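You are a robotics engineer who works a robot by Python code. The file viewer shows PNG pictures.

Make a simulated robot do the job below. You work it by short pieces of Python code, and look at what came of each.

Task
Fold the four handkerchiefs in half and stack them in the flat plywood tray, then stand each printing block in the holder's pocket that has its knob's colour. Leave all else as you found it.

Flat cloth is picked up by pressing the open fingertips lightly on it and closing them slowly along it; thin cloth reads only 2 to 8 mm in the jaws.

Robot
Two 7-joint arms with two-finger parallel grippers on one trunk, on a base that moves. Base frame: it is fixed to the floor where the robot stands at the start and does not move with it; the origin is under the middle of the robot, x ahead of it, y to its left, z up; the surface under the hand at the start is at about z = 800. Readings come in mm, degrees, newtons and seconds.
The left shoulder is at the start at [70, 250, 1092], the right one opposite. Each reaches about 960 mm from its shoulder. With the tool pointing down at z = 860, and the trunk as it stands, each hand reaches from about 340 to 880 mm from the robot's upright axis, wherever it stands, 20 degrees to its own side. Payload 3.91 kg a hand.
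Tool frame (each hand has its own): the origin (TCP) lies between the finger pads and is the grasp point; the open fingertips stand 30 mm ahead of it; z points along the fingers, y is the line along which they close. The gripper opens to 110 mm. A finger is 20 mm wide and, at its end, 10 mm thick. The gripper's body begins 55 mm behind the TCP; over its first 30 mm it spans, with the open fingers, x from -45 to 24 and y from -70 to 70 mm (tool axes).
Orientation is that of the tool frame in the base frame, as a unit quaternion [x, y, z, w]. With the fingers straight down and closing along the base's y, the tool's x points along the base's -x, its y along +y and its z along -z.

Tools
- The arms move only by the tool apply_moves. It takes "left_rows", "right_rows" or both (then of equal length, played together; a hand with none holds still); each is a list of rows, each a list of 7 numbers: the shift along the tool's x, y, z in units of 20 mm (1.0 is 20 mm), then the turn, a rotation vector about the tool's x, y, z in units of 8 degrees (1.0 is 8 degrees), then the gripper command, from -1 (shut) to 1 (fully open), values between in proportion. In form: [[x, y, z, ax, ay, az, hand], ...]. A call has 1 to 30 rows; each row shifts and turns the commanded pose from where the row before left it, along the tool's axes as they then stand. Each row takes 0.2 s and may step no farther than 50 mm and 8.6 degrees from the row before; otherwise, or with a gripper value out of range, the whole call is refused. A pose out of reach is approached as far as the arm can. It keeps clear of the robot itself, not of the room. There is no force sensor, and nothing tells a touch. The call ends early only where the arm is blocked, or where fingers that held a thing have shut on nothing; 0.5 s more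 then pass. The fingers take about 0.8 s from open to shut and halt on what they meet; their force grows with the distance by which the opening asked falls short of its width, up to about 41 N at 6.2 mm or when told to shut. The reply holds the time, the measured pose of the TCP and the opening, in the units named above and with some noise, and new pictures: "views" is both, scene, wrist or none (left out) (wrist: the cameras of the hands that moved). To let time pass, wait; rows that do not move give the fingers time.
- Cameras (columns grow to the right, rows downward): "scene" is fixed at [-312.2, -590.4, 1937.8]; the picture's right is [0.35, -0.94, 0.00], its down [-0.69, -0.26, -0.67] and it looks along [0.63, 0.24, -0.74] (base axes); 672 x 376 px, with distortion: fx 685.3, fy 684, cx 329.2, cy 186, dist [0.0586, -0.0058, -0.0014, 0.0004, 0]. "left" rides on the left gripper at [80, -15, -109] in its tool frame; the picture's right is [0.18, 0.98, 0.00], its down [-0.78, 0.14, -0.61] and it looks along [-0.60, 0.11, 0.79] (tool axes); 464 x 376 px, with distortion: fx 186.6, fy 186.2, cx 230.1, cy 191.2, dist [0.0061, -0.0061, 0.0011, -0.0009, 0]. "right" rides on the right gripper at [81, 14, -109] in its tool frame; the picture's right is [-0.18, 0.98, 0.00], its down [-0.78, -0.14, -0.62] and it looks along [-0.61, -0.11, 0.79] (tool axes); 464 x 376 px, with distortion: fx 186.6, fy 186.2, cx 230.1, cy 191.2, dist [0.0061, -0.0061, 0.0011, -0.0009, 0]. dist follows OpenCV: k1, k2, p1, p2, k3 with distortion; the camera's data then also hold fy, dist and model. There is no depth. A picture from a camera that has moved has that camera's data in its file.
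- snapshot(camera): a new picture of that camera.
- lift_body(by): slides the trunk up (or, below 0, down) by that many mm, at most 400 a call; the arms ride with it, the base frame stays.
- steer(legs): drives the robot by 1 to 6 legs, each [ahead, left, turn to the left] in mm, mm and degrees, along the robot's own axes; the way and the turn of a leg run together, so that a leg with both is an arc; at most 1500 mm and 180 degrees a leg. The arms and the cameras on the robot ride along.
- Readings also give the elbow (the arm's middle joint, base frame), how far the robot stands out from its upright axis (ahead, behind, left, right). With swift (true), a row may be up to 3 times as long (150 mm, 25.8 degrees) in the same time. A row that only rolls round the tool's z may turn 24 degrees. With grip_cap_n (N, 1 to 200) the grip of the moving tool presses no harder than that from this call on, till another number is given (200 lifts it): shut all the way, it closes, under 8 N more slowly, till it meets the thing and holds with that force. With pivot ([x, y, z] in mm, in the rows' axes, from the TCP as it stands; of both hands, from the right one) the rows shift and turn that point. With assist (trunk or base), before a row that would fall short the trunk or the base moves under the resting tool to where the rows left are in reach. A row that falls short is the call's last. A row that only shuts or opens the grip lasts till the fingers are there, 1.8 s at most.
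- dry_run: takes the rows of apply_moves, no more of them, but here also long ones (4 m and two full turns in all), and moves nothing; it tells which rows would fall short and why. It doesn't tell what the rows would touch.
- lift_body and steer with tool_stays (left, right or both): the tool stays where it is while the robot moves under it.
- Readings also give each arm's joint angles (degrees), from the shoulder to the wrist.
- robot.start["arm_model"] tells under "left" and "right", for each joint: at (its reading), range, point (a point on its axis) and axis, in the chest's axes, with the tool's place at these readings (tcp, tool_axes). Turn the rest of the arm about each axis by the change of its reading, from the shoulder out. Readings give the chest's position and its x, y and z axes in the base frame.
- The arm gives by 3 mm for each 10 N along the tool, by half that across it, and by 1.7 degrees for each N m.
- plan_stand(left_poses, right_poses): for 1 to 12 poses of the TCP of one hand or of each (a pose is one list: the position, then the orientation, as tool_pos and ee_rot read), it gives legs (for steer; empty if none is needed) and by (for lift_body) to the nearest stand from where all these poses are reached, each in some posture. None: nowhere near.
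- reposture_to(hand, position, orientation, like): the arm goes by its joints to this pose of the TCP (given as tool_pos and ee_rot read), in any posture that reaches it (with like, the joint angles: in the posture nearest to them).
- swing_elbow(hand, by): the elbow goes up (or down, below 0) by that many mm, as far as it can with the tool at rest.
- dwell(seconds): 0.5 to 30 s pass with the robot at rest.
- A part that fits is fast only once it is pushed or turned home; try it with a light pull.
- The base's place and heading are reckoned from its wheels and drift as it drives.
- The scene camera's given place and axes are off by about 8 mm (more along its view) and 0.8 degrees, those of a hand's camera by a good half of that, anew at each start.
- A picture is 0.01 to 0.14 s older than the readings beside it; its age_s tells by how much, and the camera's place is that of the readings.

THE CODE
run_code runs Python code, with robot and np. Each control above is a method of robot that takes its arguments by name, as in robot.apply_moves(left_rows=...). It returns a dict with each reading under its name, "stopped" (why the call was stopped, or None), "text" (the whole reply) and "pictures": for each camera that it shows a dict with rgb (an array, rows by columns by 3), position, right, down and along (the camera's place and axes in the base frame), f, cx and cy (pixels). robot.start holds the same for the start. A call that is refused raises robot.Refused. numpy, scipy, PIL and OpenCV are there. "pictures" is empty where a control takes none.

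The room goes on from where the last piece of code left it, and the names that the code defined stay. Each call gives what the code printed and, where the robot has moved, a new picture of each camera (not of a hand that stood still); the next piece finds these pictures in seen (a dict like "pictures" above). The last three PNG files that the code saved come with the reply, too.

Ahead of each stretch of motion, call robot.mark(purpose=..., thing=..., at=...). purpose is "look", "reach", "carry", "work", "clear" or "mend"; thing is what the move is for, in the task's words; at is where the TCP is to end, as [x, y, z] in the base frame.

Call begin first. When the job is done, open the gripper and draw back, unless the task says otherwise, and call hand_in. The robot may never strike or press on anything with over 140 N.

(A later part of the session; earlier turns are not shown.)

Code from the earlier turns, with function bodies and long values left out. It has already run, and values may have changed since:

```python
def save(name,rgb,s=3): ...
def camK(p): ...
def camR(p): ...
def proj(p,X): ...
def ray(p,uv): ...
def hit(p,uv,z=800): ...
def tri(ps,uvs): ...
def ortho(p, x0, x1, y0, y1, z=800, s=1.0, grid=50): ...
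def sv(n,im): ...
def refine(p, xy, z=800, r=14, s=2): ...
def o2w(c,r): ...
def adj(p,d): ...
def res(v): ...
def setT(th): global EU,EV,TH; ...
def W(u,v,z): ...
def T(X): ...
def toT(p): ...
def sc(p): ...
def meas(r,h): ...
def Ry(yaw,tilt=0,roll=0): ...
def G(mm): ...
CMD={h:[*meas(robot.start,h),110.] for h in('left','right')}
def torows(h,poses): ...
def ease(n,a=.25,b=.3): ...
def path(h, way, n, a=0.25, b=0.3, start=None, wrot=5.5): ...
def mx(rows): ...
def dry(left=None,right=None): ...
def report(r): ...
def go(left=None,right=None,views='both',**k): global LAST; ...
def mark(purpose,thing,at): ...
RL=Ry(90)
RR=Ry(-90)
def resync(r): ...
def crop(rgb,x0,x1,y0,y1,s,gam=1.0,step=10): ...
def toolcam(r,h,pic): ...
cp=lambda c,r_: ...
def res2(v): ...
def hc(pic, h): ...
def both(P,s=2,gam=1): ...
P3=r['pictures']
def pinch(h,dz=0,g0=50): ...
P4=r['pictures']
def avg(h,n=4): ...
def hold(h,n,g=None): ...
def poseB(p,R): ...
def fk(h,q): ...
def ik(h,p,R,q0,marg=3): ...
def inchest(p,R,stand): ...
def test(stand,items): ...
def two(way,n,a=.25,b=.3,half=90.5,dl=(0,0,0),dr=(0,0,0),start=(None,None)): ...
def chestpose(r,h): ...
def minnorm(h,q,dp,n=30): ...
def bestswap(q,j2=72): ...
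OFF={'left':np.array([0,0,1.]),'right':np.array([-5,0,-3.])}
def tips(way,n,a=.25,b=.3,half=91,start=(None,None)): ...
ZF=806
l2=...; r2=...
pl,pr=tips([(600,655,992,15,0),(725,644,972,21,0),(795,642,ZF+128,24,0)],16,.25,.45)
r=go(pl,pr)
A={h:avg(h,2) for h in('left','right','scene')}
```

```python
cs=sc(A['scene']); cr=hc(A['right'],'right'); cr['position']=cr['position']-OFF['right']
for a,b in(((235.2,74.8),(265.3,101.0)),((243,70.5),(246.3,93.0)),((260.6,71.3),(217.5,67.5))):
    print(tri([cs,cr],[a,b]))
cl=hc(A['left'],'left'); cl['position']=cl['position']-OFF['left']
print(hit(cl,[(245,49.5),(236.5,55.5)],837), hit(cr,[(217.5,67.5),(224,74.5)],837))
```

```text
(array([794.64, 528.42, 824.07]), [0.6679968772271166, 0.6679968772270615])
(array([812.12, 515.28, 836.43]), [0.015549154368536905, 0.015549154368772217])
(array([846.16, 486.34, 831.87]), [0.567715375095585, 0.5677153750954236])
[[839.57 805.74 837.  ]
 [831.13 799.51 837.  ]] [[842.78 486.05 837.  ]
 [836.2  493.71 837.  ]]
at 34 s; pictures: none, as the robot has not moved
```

```python
pl,pr=tips([(791,642,ZF+107,24,0),(768,642,ZF+86,24,0),(728,642,ZF+48,23,0),(685,642,ZF+17,22,0)],14,.2,.3,half=92)
r=go(pl,pr)
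A={h:avg(h,2) for h in('left','right','scene')}
sv('a.png',both(A,2,.7)); sv('b.png',crop(A['scene']['rgb'],100,290,0,130,8,.7))
```

```text
left pos [674.3 731.5 851.7] err [ 0.6 -2.5 -0.1] roterr [-0.  -0.2 -0.4] gap 1.8 J [86.4, 49.5, -93.3, 91.0, 73.5, -66.1, -51.3] elb [ 287.  927. 1071.]
right pos [669.1 550.7 848.3] err [0.3 0.7 0.5] roterr [ 0.2 -0.1  0.1] gap 2.1 J [87.7, -3.0, -96.5, 67.8, 68.1, -78.5, -9.4] elb [ 492.  194. 1071.]
t 37.5 stopped None base [152.5, 320.1, -18.8] chest [156.9, 317.1, 1089.2]
at 37 s; pictures: scene, right, left, a.png, b.png
```

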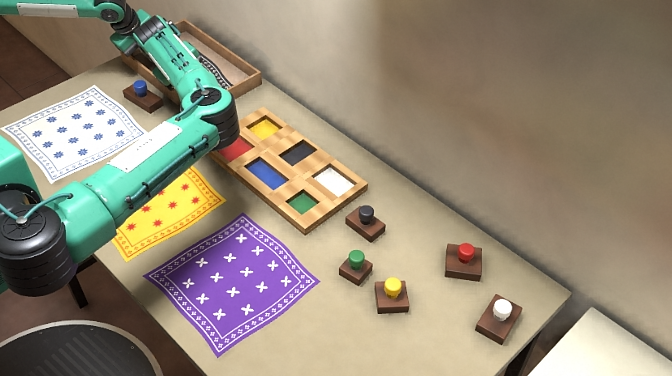

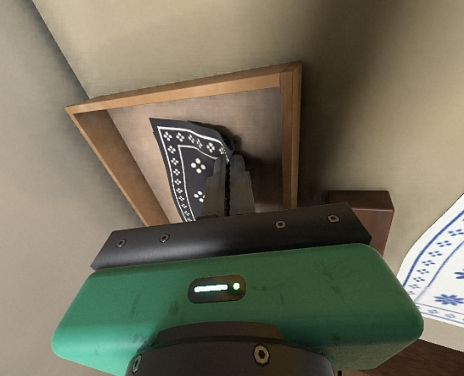

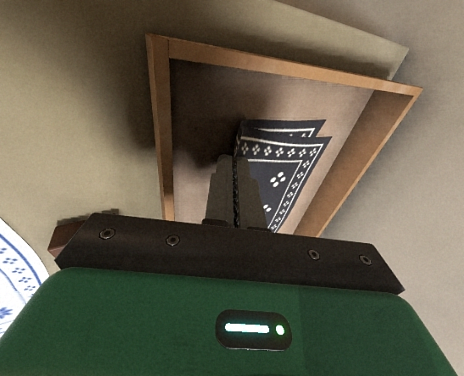

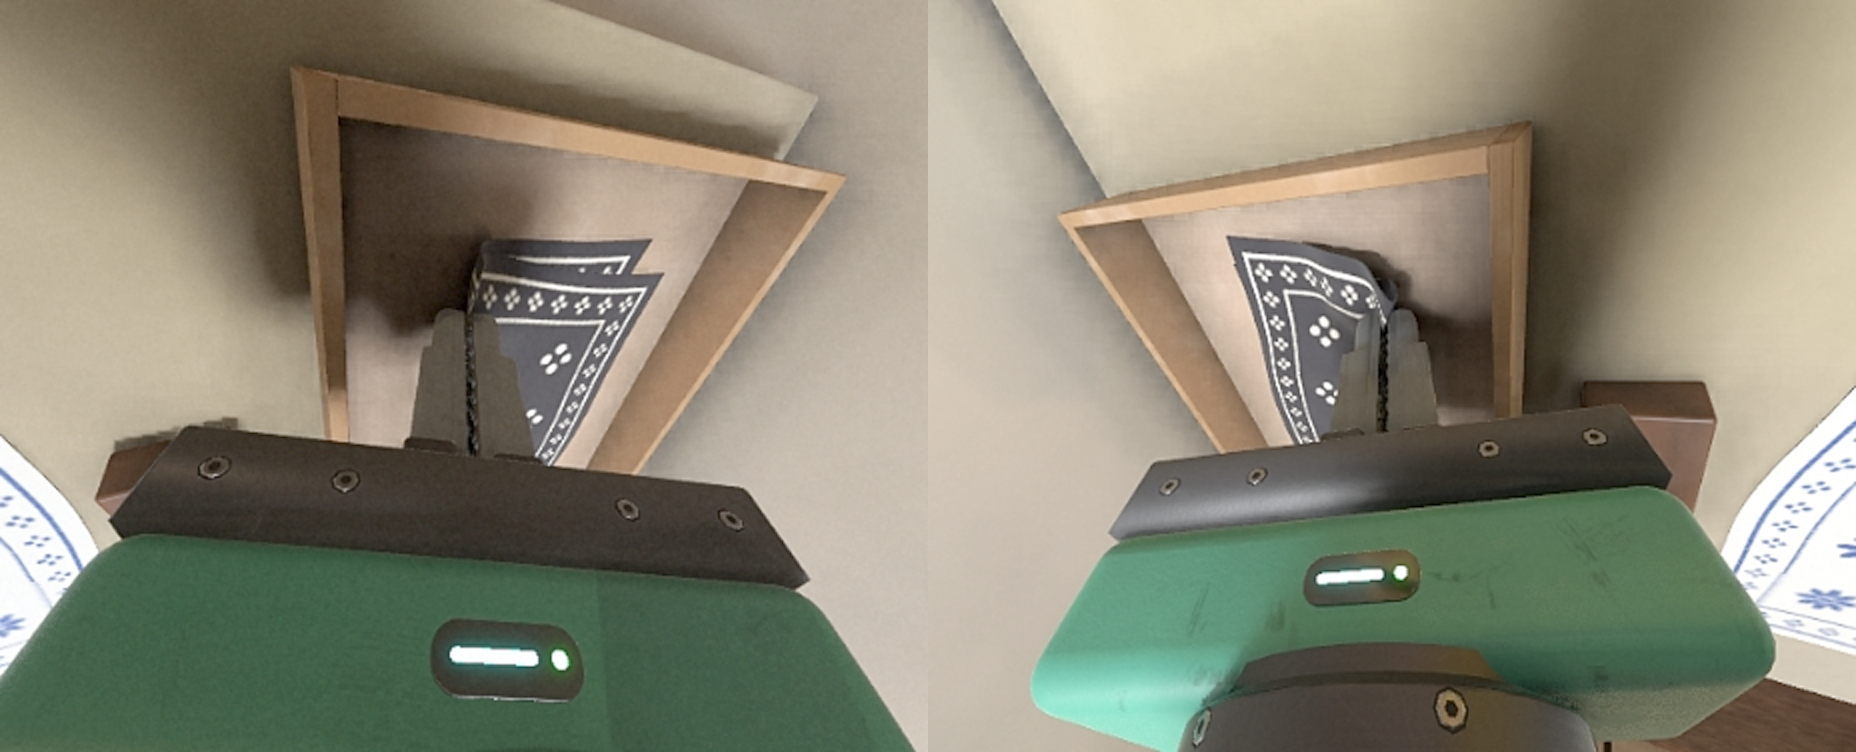

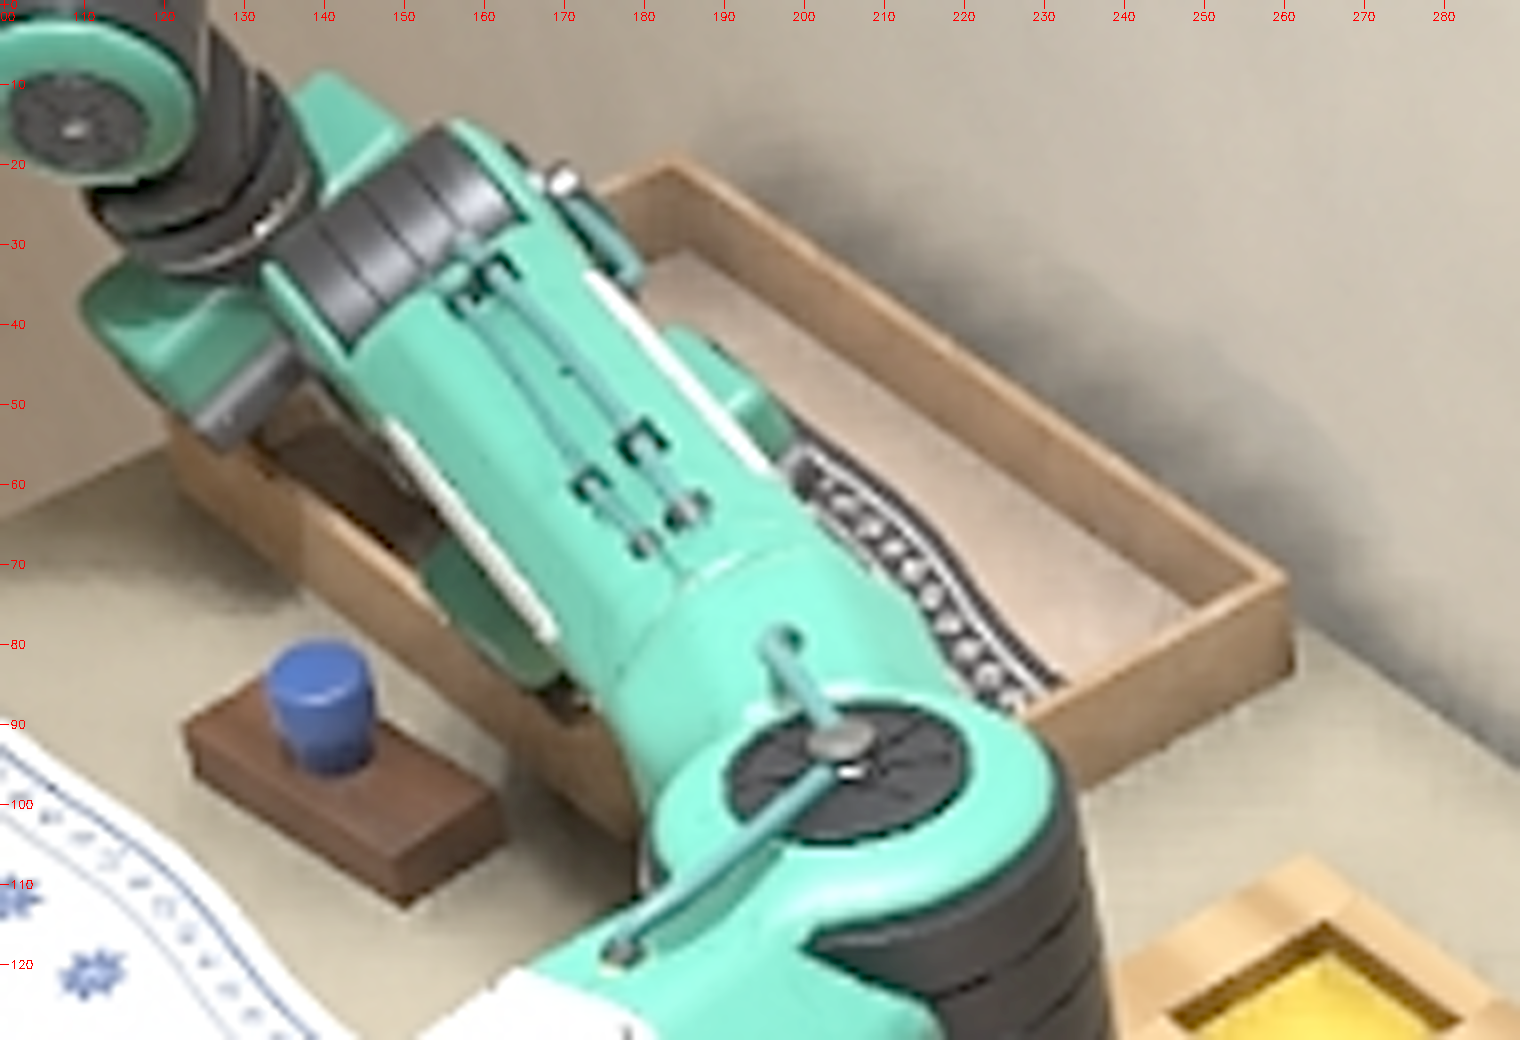

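```python
mark('clear','black handkerchief',(640,642,915))
def release(zf,u=685,v=642,end=(650,890),half=92):
    a=tips([(u,v,zf+17,22,22)],2,0,0,half=half)
    b=tips([(u-9,v,zf+36,22,24),(end[0],v,end[1],18,34)],6,.3,.3,half=half,start=(a[0][-1],a[1][-1]))
    return a[0]+b[0],a[1]+b[1]
r=go(*release(ZF))
A={h:avg(h,2) for h in('left','right','scene')}
sv('a.png',both(A,2,.7)); sv('b.png',np.hstack([ortho(hc(A[h],h),600,870,460,830,z,2.4) for h,z in(('left',808),('right',804))]))
```

```text
left pos [640.4 734.1 919.5] err [-0.4  0.1 -0. ] roterr [-0.1 -0.1  0.2] gap 32.8 J [91.4, 52.6, -90.4, 96.1, 79.5, -76.1, -51.4] elb [ 269.  940. 1099.]
right pos [635.2 550.  915.9] err [-0.5 -0.   0.4] roterr [ 0.1 -0.4  0.1] gap 33.1 J [92.1, -1.6, -91.9, 73.3, 74.1, -85.7, -8.0] elb [ 494.  185. 1107.]
t 40.0 stopped None base [152.5, 320.1, -18.8] chest [157.0, 317.1, 1092.6]
at 40 s; pictures: scene, right, left, a.png, b.png
```

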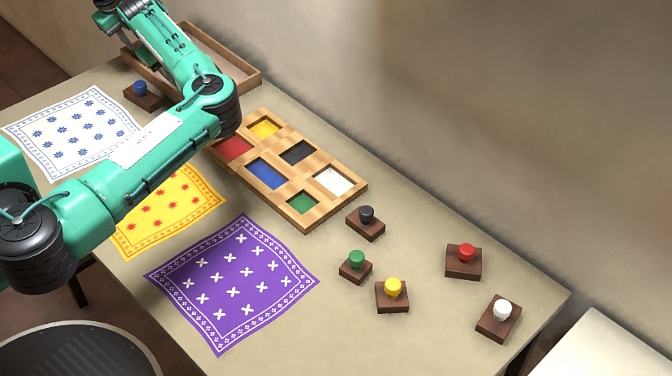

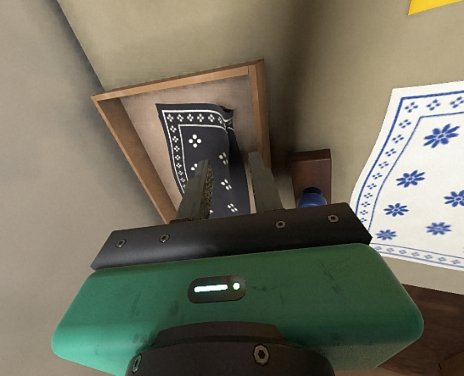

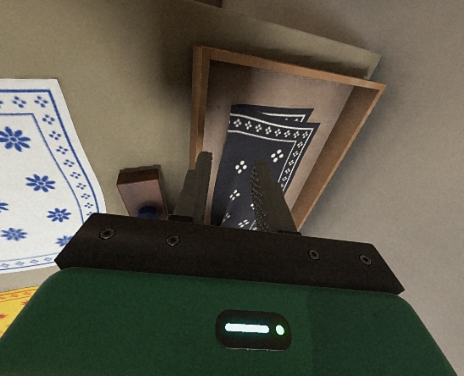

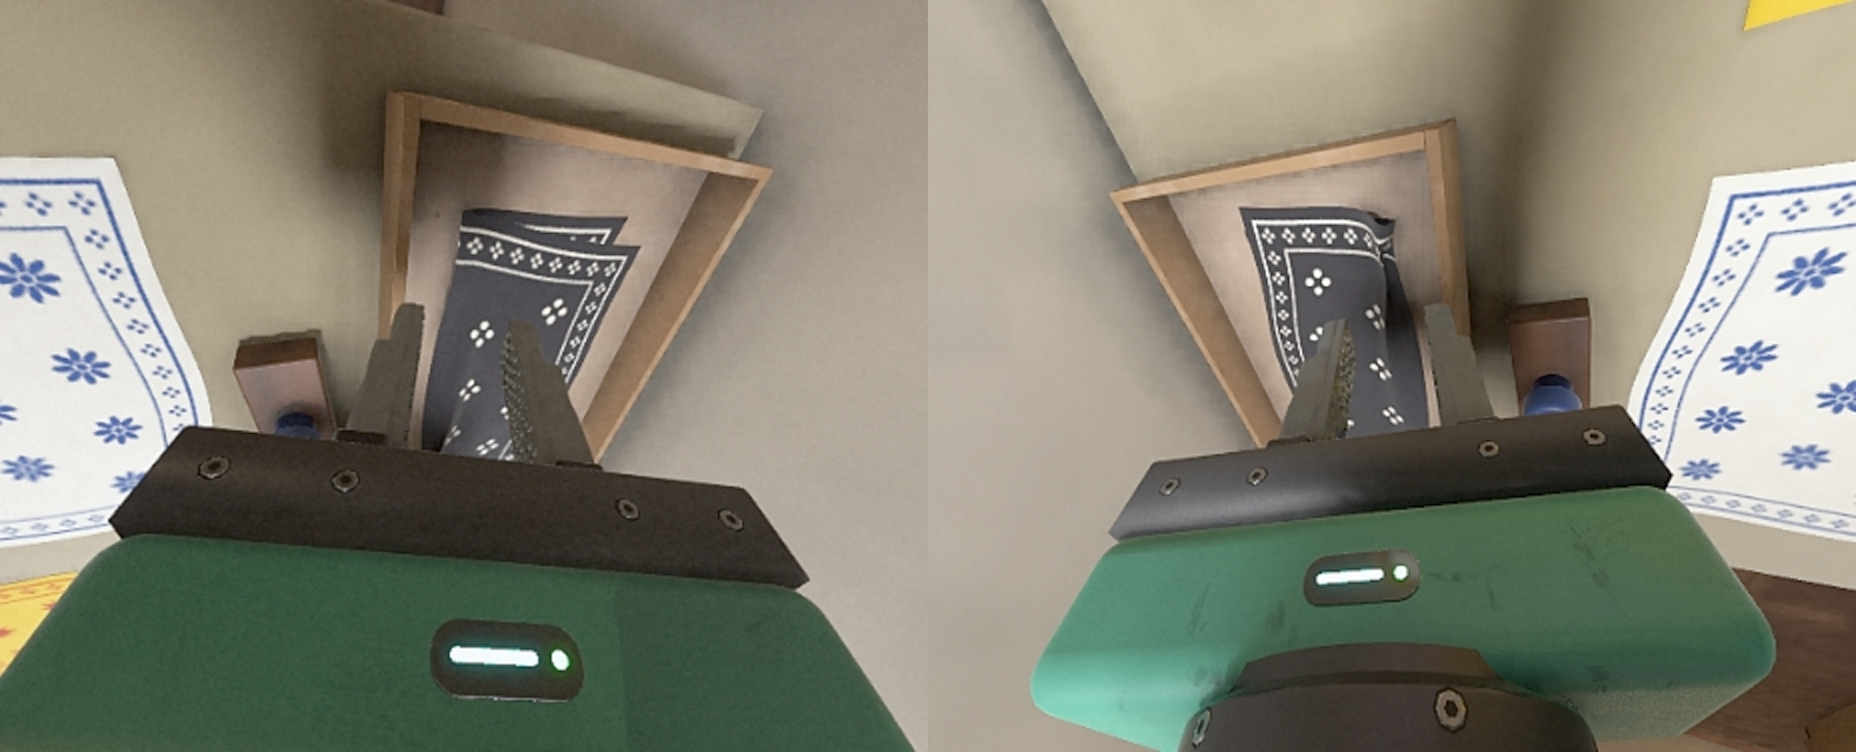

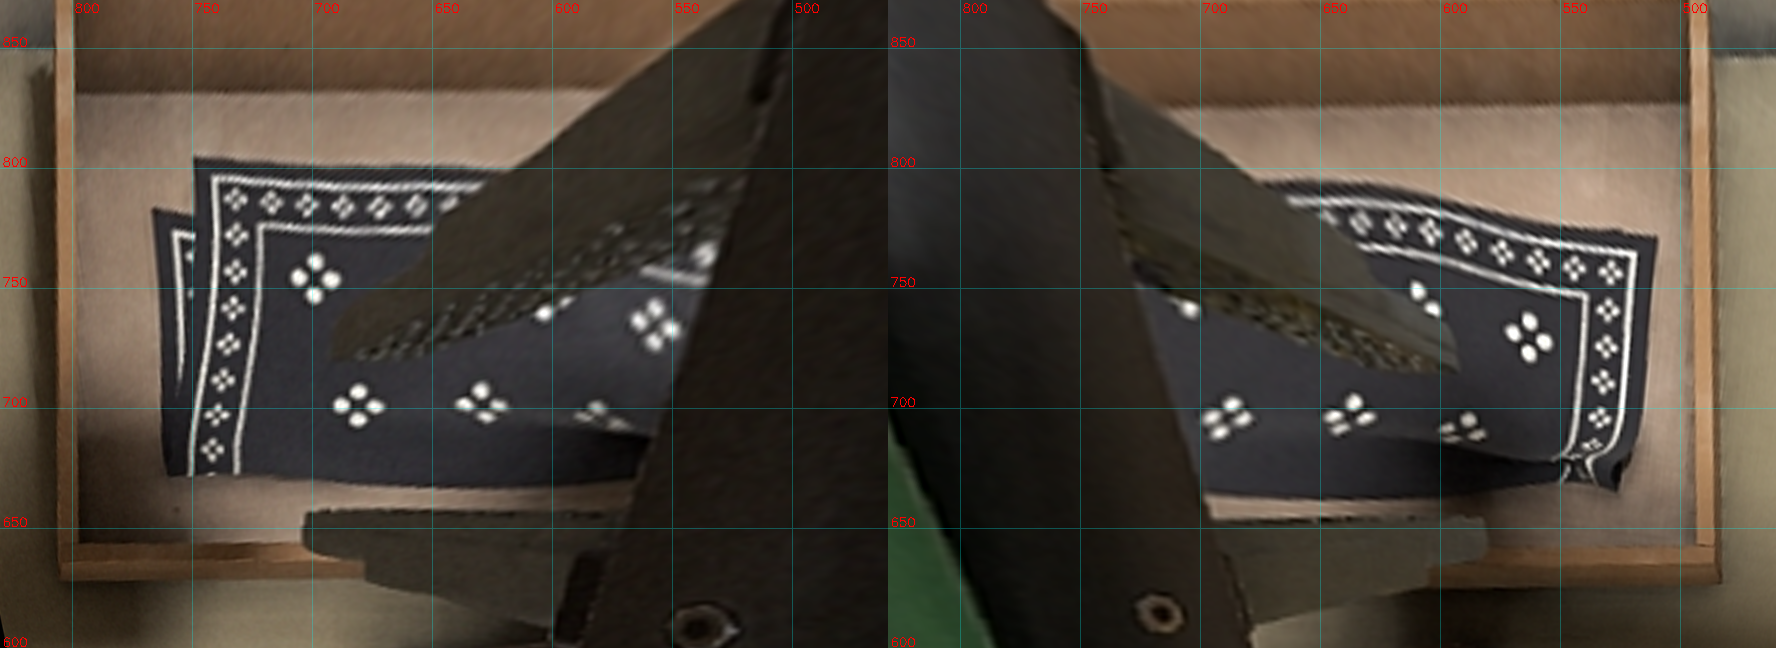

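```python
A={h:avg(h,5) for h in('left','right')}
sv('a.png',np.hstack([crop(A['left']['rgb'],200,330,90,230,7,.5),crop(A['right']['rgb'],140,270,90,230,7,.5)]))
```

```text
at 40 s; pictures: a.png
```

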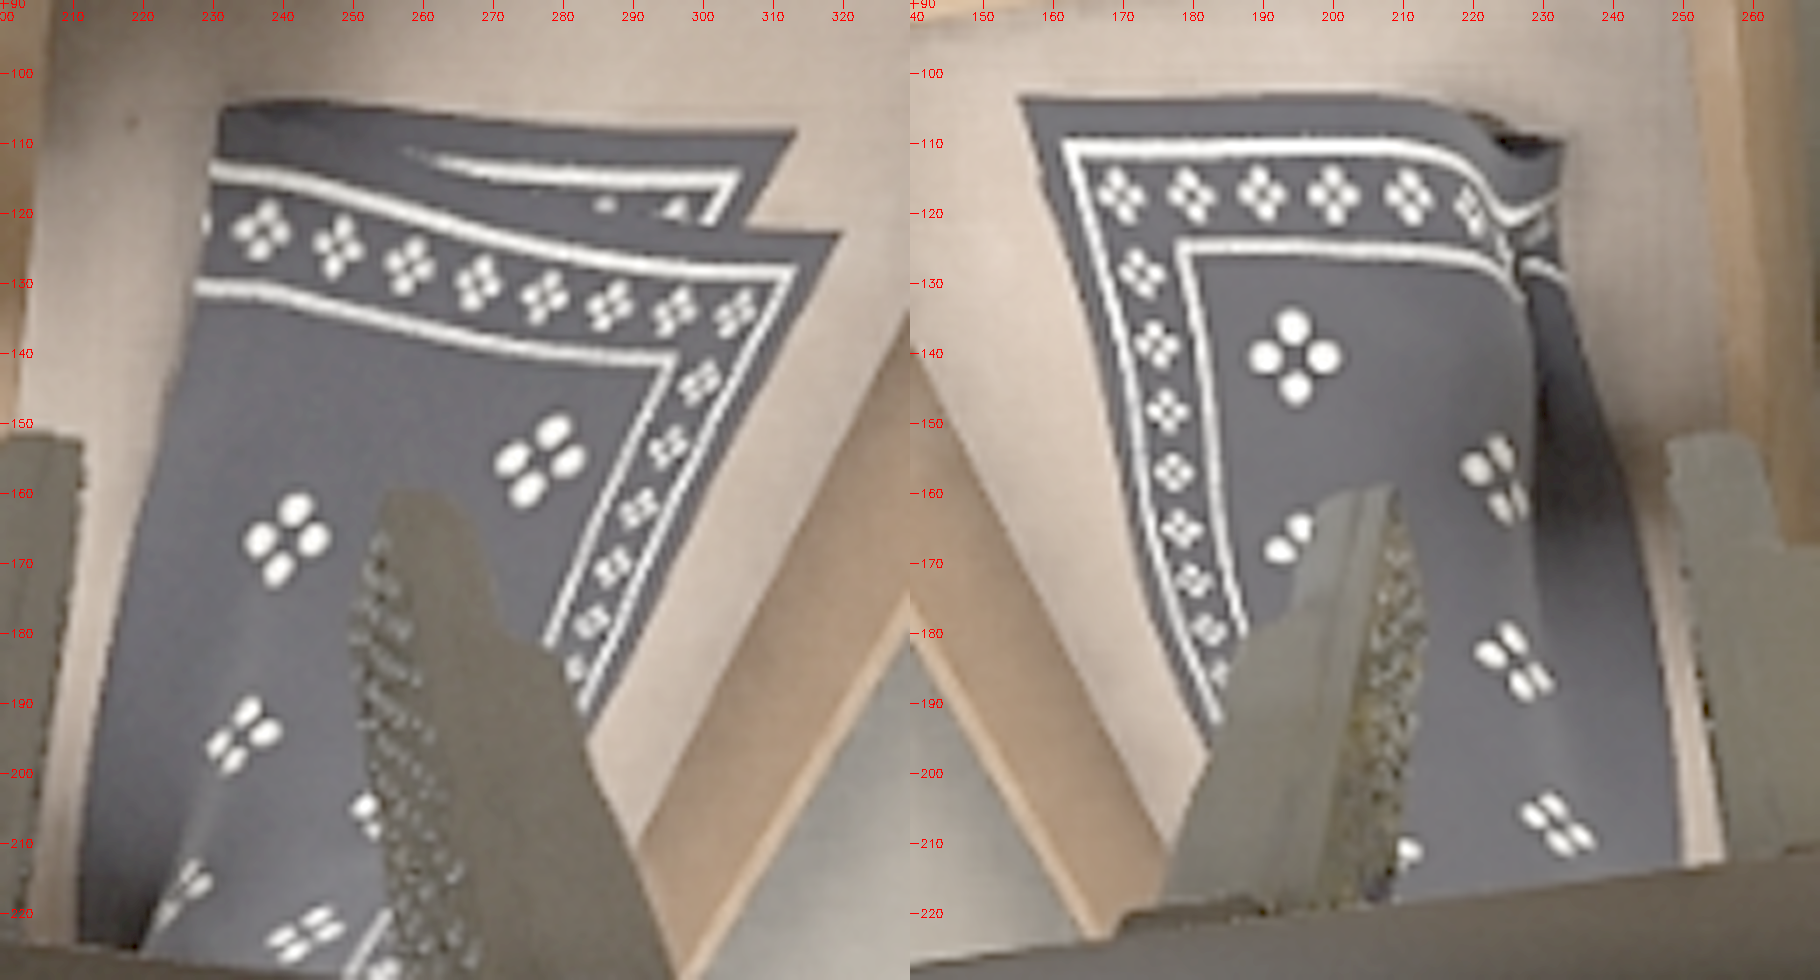

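```python
PA=A
sv('a.png',np.hstack([ortho(hc(P[h],h),250,550,v0,v0+150,z,3) for h,z,v0 in(('left',801,-255),('right',796,-410)) for P in(P3,P4)]))
```

```text
at 40 s; pictures: a.png
```

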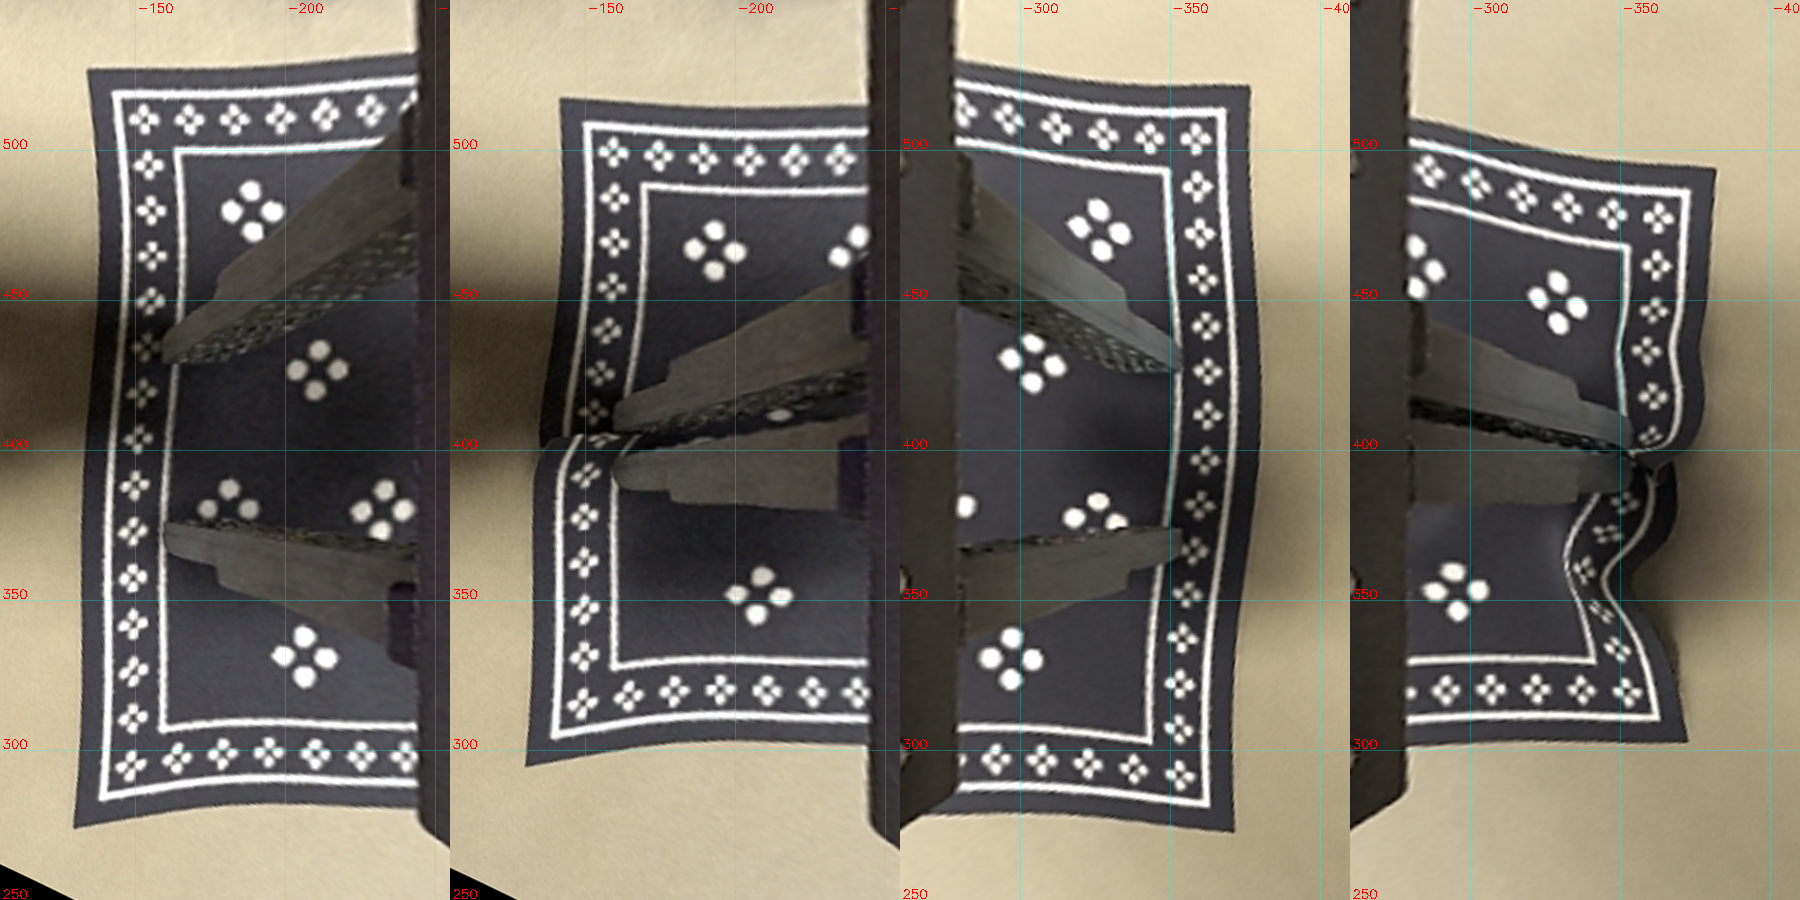

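```python
mark('reach','white handkerchief',(397,644,900))
pl,pr=tips([(540,643,905,10,48),(398,644,862,0,56)],11,.25,.35,half=91)
d=dry(pl,pr)
if 'every row' in d['text']:
    r=go(pl,pr)
    A={h:avg(h,2) for h in('left','right','scene')}
    sv('a.png',np.hstack([ortho(hc(A[h],h),230,570,475,815,z,2.4) for h,z in(('left',801),('right',797))]))
    sv('b.png',crop(A['scene']['rgb'],100,290,0,130,8,.7))
```

```text
{'left_rows': (11, (np.float64(29.7), np.float64(2.2))), 'right_rows': (11, (np.float64(29.7), np.float64(2.2)))}
every row is in reach
left pos [396.9 735.3 893.3] err [-1.1  0.3  0.3] roterr [-0.1 -0.1 -0. ] gap 54.8 J [92.8, 73.8, -93.6, 128.9, 89.8, -88.7, -41.1] elb [ 135.  998. 1093.]
right pos [392.  553.7 889. ] err [-1.   0.7  0. ] roterr [ 0.1 -0.3 -0. ] gap 55.1 J [87.4, -3.1, -88.8, 100.0, 87.1, -91.7, 19.3] elb [ 492.  195. 1070.]
t 42.5 stopped None base [152.5, 320.1, -18.8] chest [155.9, 317.9, 1087.7]
at 43 s; pictures: scene, right, left, a.png, b.png
```

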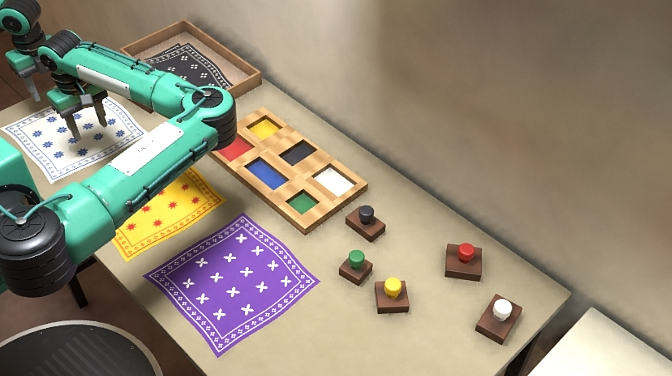

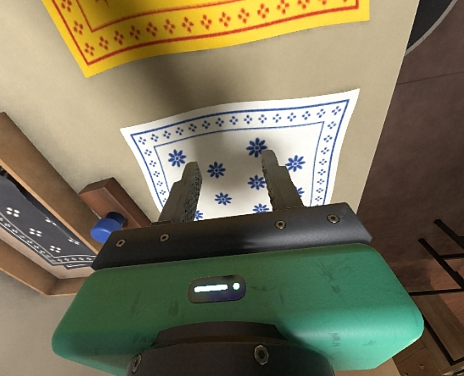

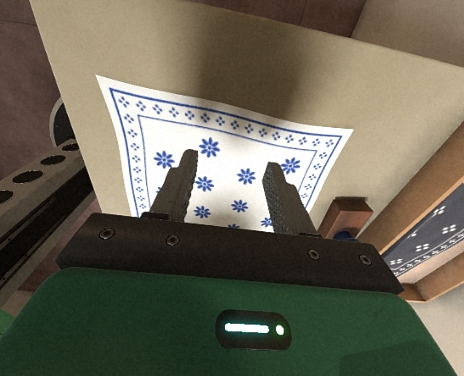

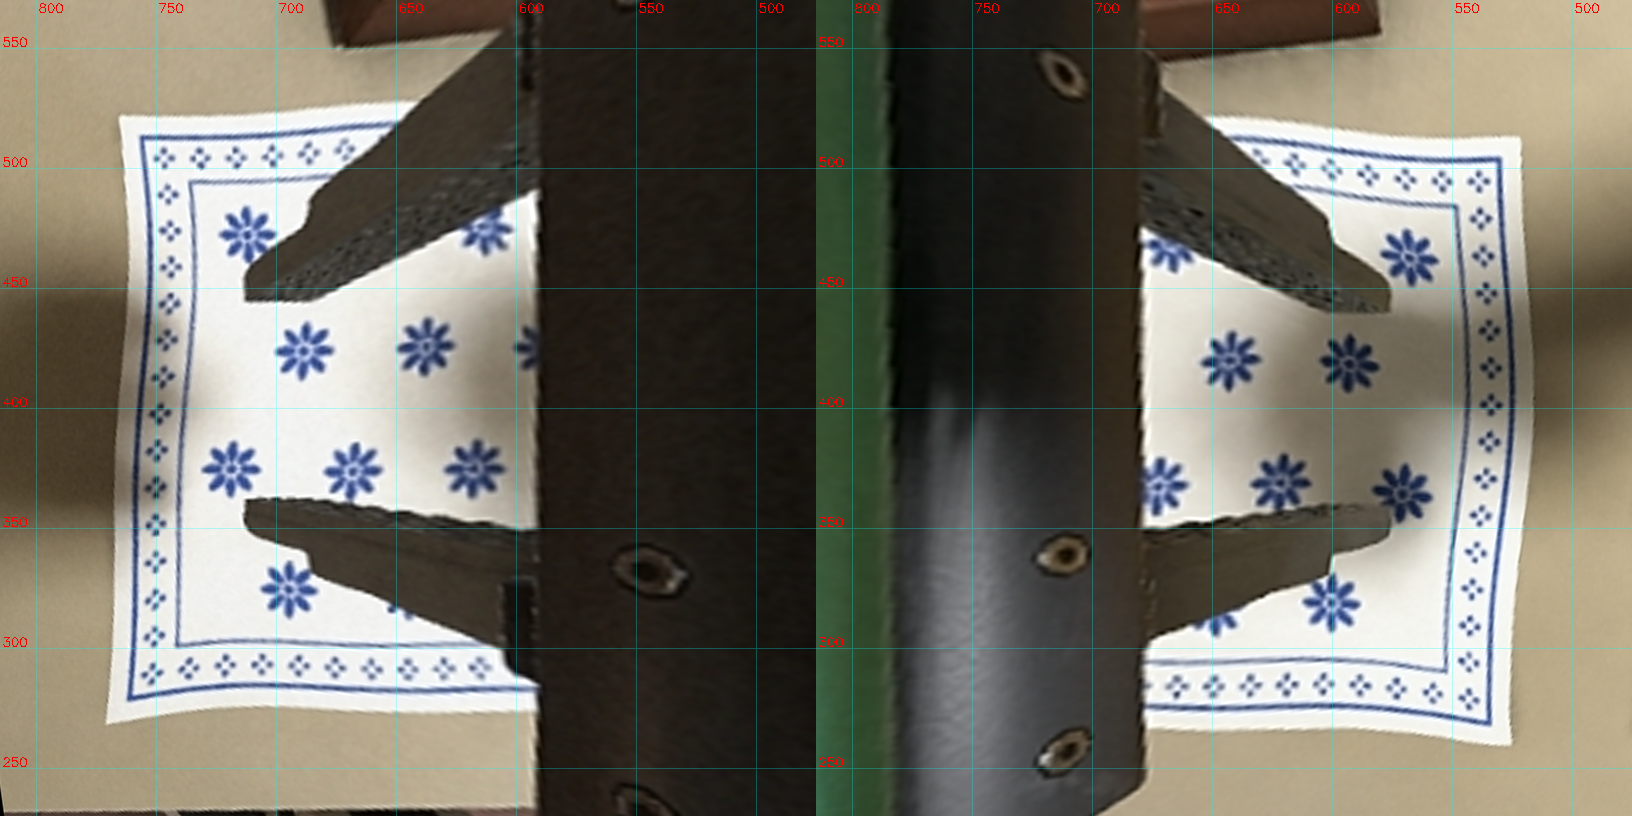

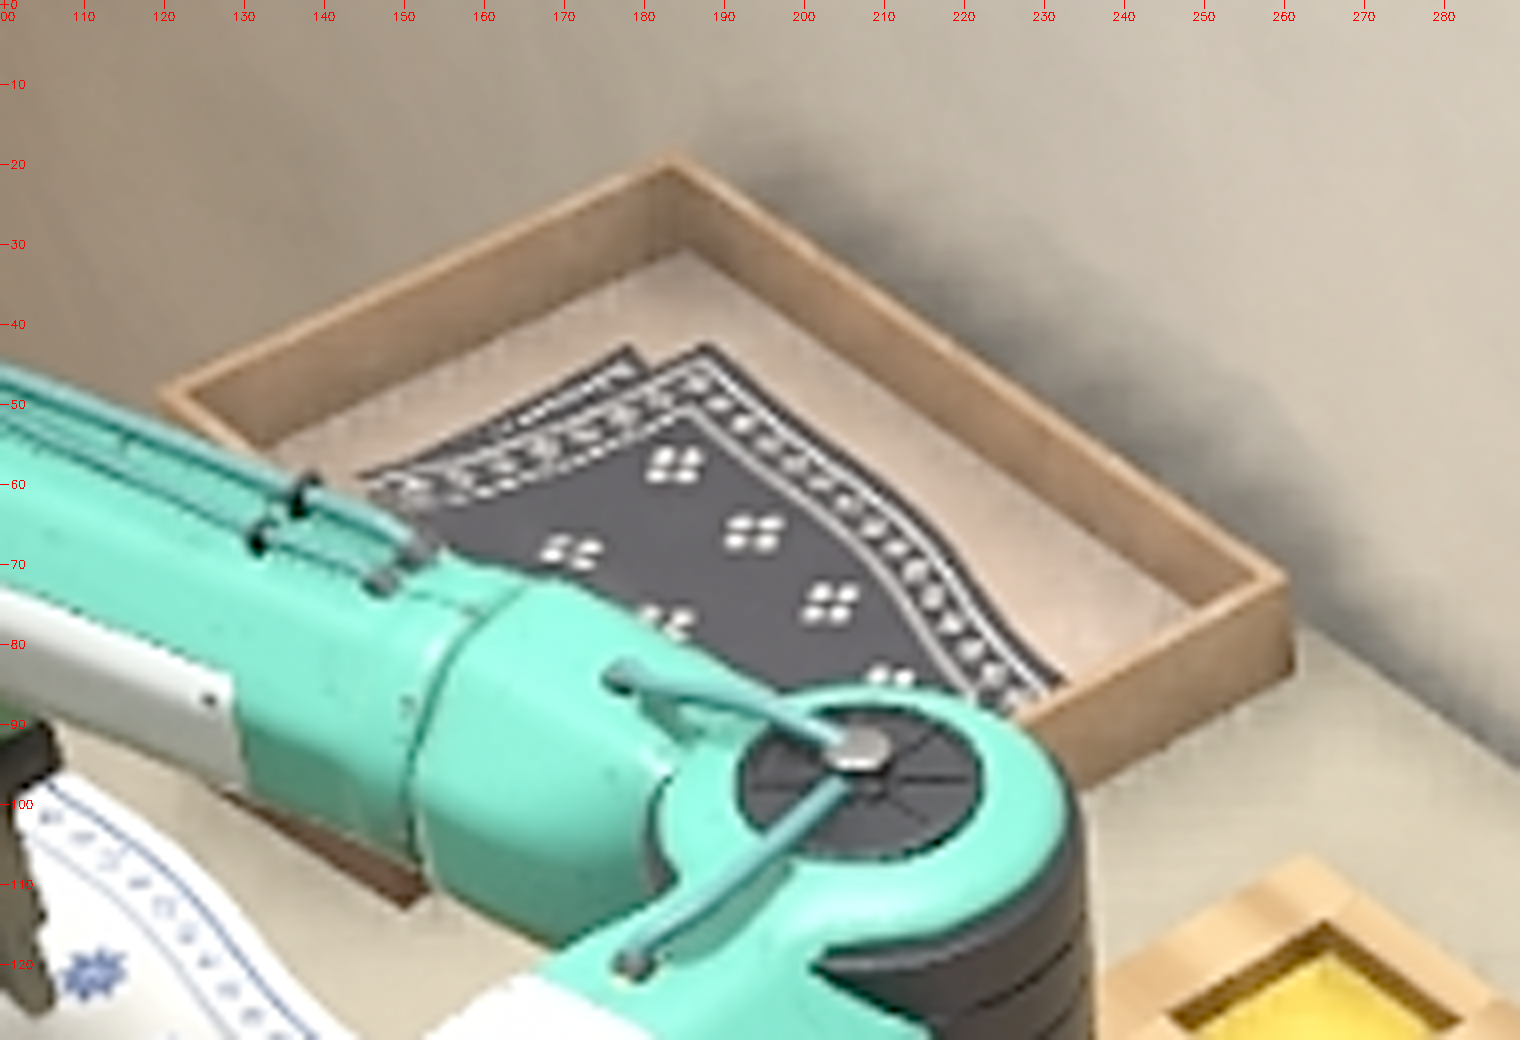

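```python
def down(l,r_,g,n=5):
    mark('reach',THING,((l[0]+r_[0])/2,(l[1]+r_[1])/2,l[2]))
    pl=path('left',[((l[0],l[1],l[2]+20),RL,g),(l,RL,g)],n,.2,.7); pr=path('right',[((r_[0],r_[1],r_[2]+20),RR,g),(r_,RR,g)],n,.2,.7)
    return go(pl,pr)
THING='white handkerchief'
r=down((398.5,733,829.8),(389.5,550,827.3),56)
Pb=r['pictures']
```

```text
left pos [397.6 733.4 833.5] err [-0.9  0.4  3.7] roterr [ 0.  -0.2 -0. ] gap 54.6 J [87.6, 72.7, -98.8, 127.8, 82.3, -81.6, -40.6] elb [ 141.  996. 1081.]
right pos [389.4 550.6 831.3] err [-0.1  0.6  4. ] roterr [ 0.2  0.  -0. ] gap 54.9 J [82.6, -2.8, -93.5, 99.7, 81.9, -88.0, 19.1] elb [ 489.  193. 1037.]
t 43.9 stopped None base [152.5, 320.2, -18.8] chest [154.5, 317.2, 1089.5]
at 44 s; pictures: scene, right, left
```

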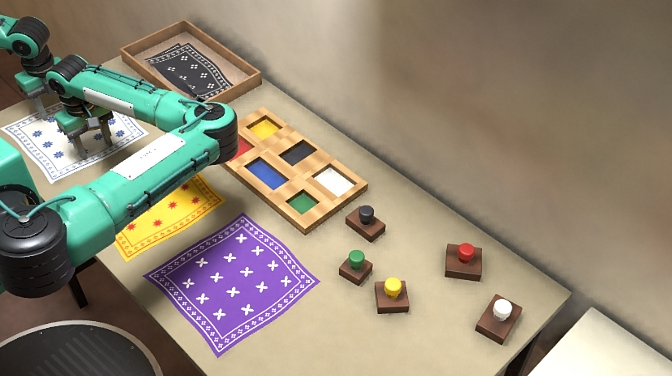

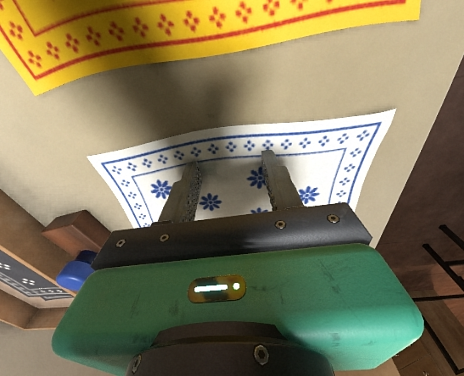

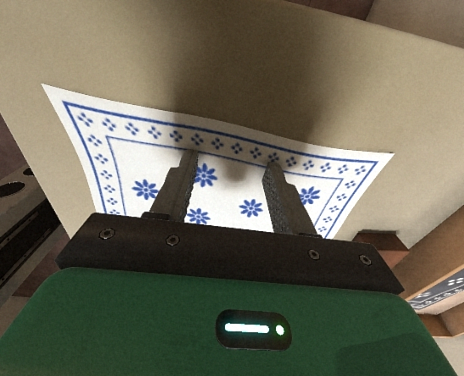

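```python
mark('work',THING,(393,642,831))
def gaps(gs): return [[(CMD[h][0].copy(),CMD[h][1],g) for g in gs] for h in('left','right')]
r=go(*gaps([49,42,35,28])); Pm=r['pictures']
r=go(*gaps([21,14,0])); Pc=r['pictures']
def strip(Ps,vc,zl=801,zr=797,s=2.2): return np.hstack([ortho(hc(P[h],h),250,550,v0,v0+135,z,s) for h,z,v0 in(('left',zl,vc+10),('right',zr,vc-145)) for P in Ps])
sv('a.png',strip((Pb,Pm,Pc),642))
sv('b.png',np.vstack([np.hstack([crop(P[h]['rgb'],150,320,105,205,5,1) for h in('left','right')]) for P in(Pm,Pc)]))
```

```text
left pos [397.5 733.  833.5] err [-1.  -0.   3.7] roterr [ 0.1 -0.2 -0.1] gap 27.4 J [87.5, 72.6, -98.6, 127.7, 82.4, -81.8, -40.6] elb [ 142.  997. 1080.]
right pos [387.5 550.6 830.9] err [-2.   0.6  3.6] roterr [0.  0.3 0.1] gap 26.3 J [82.4, -2.8, -93.3, 99.6, 82.3, -88.2, 18.9] elb [ 489.  193. 1036.]
t 45.8 stopped None base [152.5, 320.2, -18.8] chest [154.0, 317.6, 1088.8]
left pos [397.3 732.6 833.3] err [-1.2 -0.4  3.5] roterr [-0.  -0.3 -0.2] gap 2.2 J [87.4, 72.7, -98.5, 127.8, 82.2, -81.7, -40.7] elb [ 141.  996. 1080.]
right pos [388. 551. 831.] err [-1.5  1.   3.7] roterr [-0.1  0.1 -0.2] gap 2.3 J [82.5, -3.0, -93.4, 99.4, 82.2, -88.3, 19.3] elb [ 489.  194. 1036.]
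t 51.8 stopped None base [152.5, 320.1, -18.8] chest [154.1, 317.5, 1088.8]
at 52 s; pictures: scene, right, left, a.png, b.png
```

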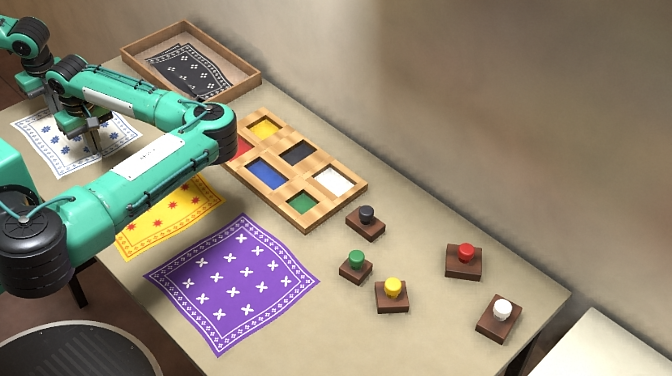

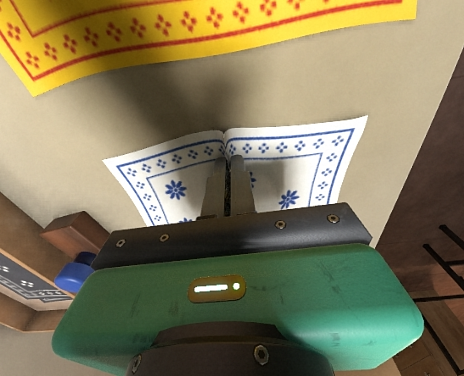

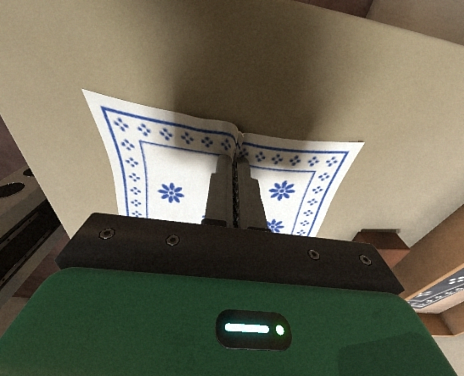

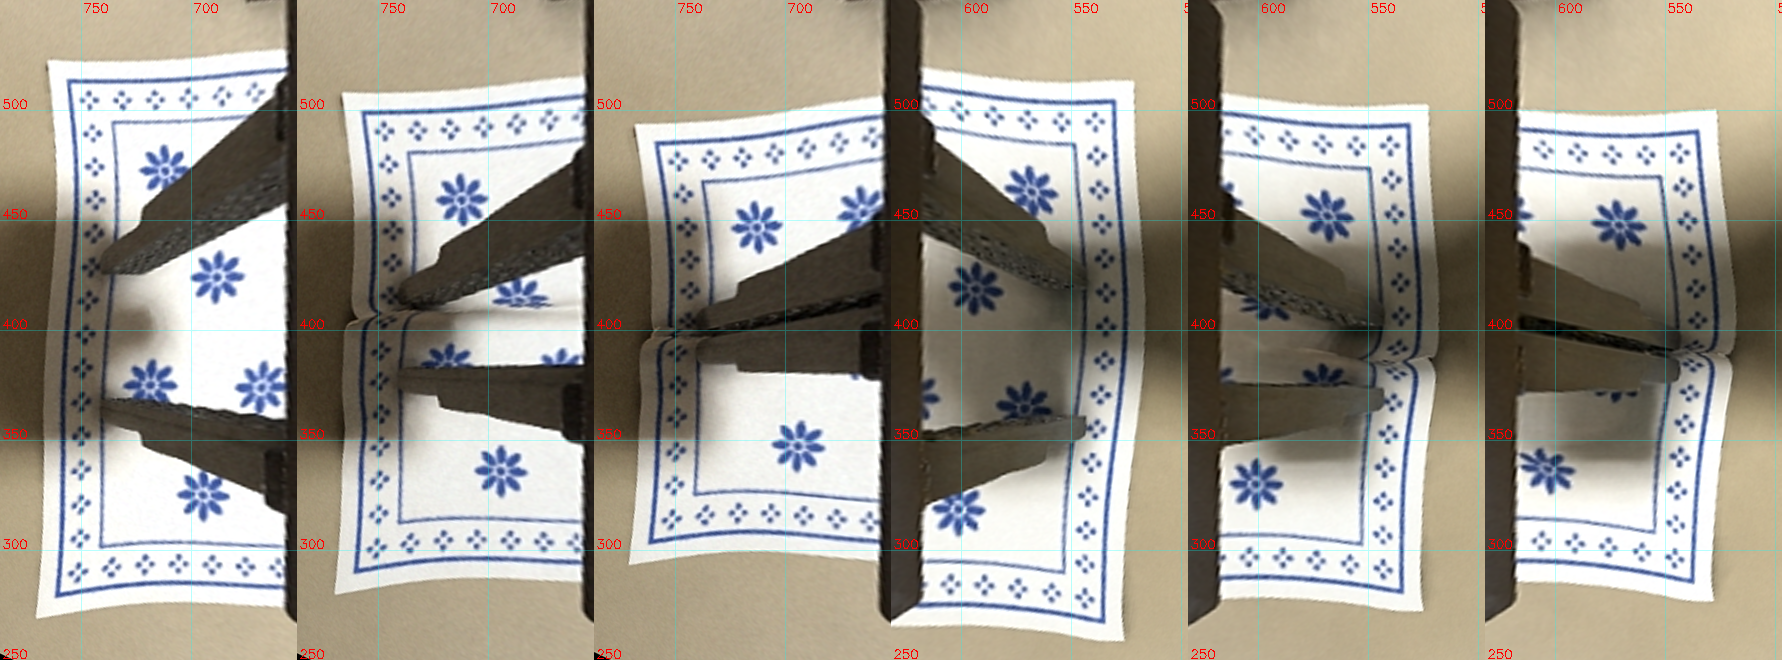

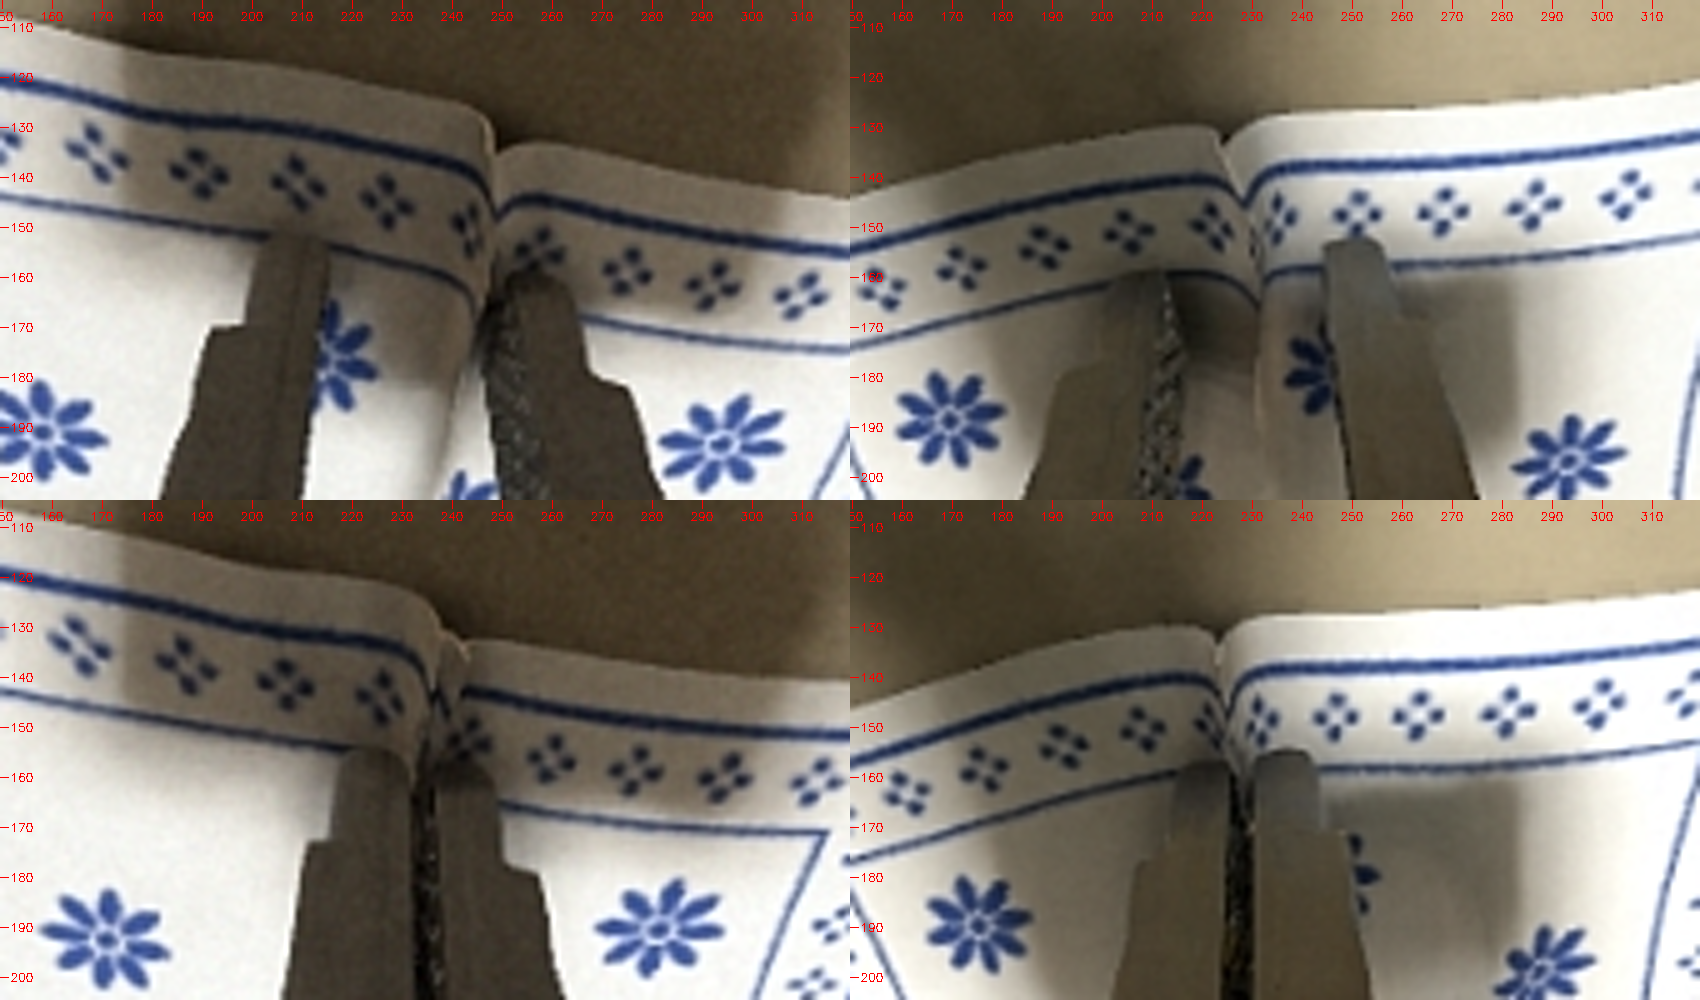

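```python
def lift(n=9,z=168,du=12):
    mark('work',THING,(CMD['left'][0][0]+du,(CMD['left'][0][1]+CMD['right'][0][1])/2,CMD['left'][0][2]+z))
    return [path(h,[(CMD[h][0]+[0,0,z*.6],CMD[h][1],0),(CMD[h][0]+[du,0,z],CMD[h][1],0)],n,.45,0) for h in('left','right')]
ZF=811
l1,r1=lift()
l2,r2=tips([(470,642,988,5,0),(595,642,995,14,0),(725,642,975,21,0),(795,642,ZF+130,24,0)],17,0,.45,half=91,start=(l1[-1],r1[-1]))
d=dry(l1+l2,r1+r2)
if 'every row' in d['text']:
    mark('carry',THING,(783,642,968))
    r=go(l1+l2,r1+r2)
    A={h:avg(h,2) for h in('left','right','scene')}
    sv('a.png',both(A,2,.8)); sv('b.png',crop(A['scene']['rgb'],100,290,0,130,8,.8))
```

```text
{'left_rows': (26, (np.float64(28.2), np.float64(2.3))), 'right_rows': (26, (np.float64(28.2), np.float64(2.2)))}
every row is in reach
left pos [782.7 731.6 969.4] err [-0.1 -1.4 -0. ] roterr [-0.1  0.1 -0.1] gap 2.2 J [94.0, 35.8, -88.1, 65.9, 81.3, -73.1, -65.2] elb [ 356.  861. 1114.]
right pos [778.8 551.4 966.1] err [1.  0.4 0.7] roterr [ 0.1 -0.2  0.1] gap 2.1 J [94.3, -11.6, -88.7, 38.4, 71.9, -79.9, -32.5] elb [ 474.  252. 1120.]
t 57.6 stopped None base [152.5, 320.1, -18.8] chest [157.6, 316.5, 1089.9]
at 58 s; pictures: scene, right, left, a.png, b.png
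```

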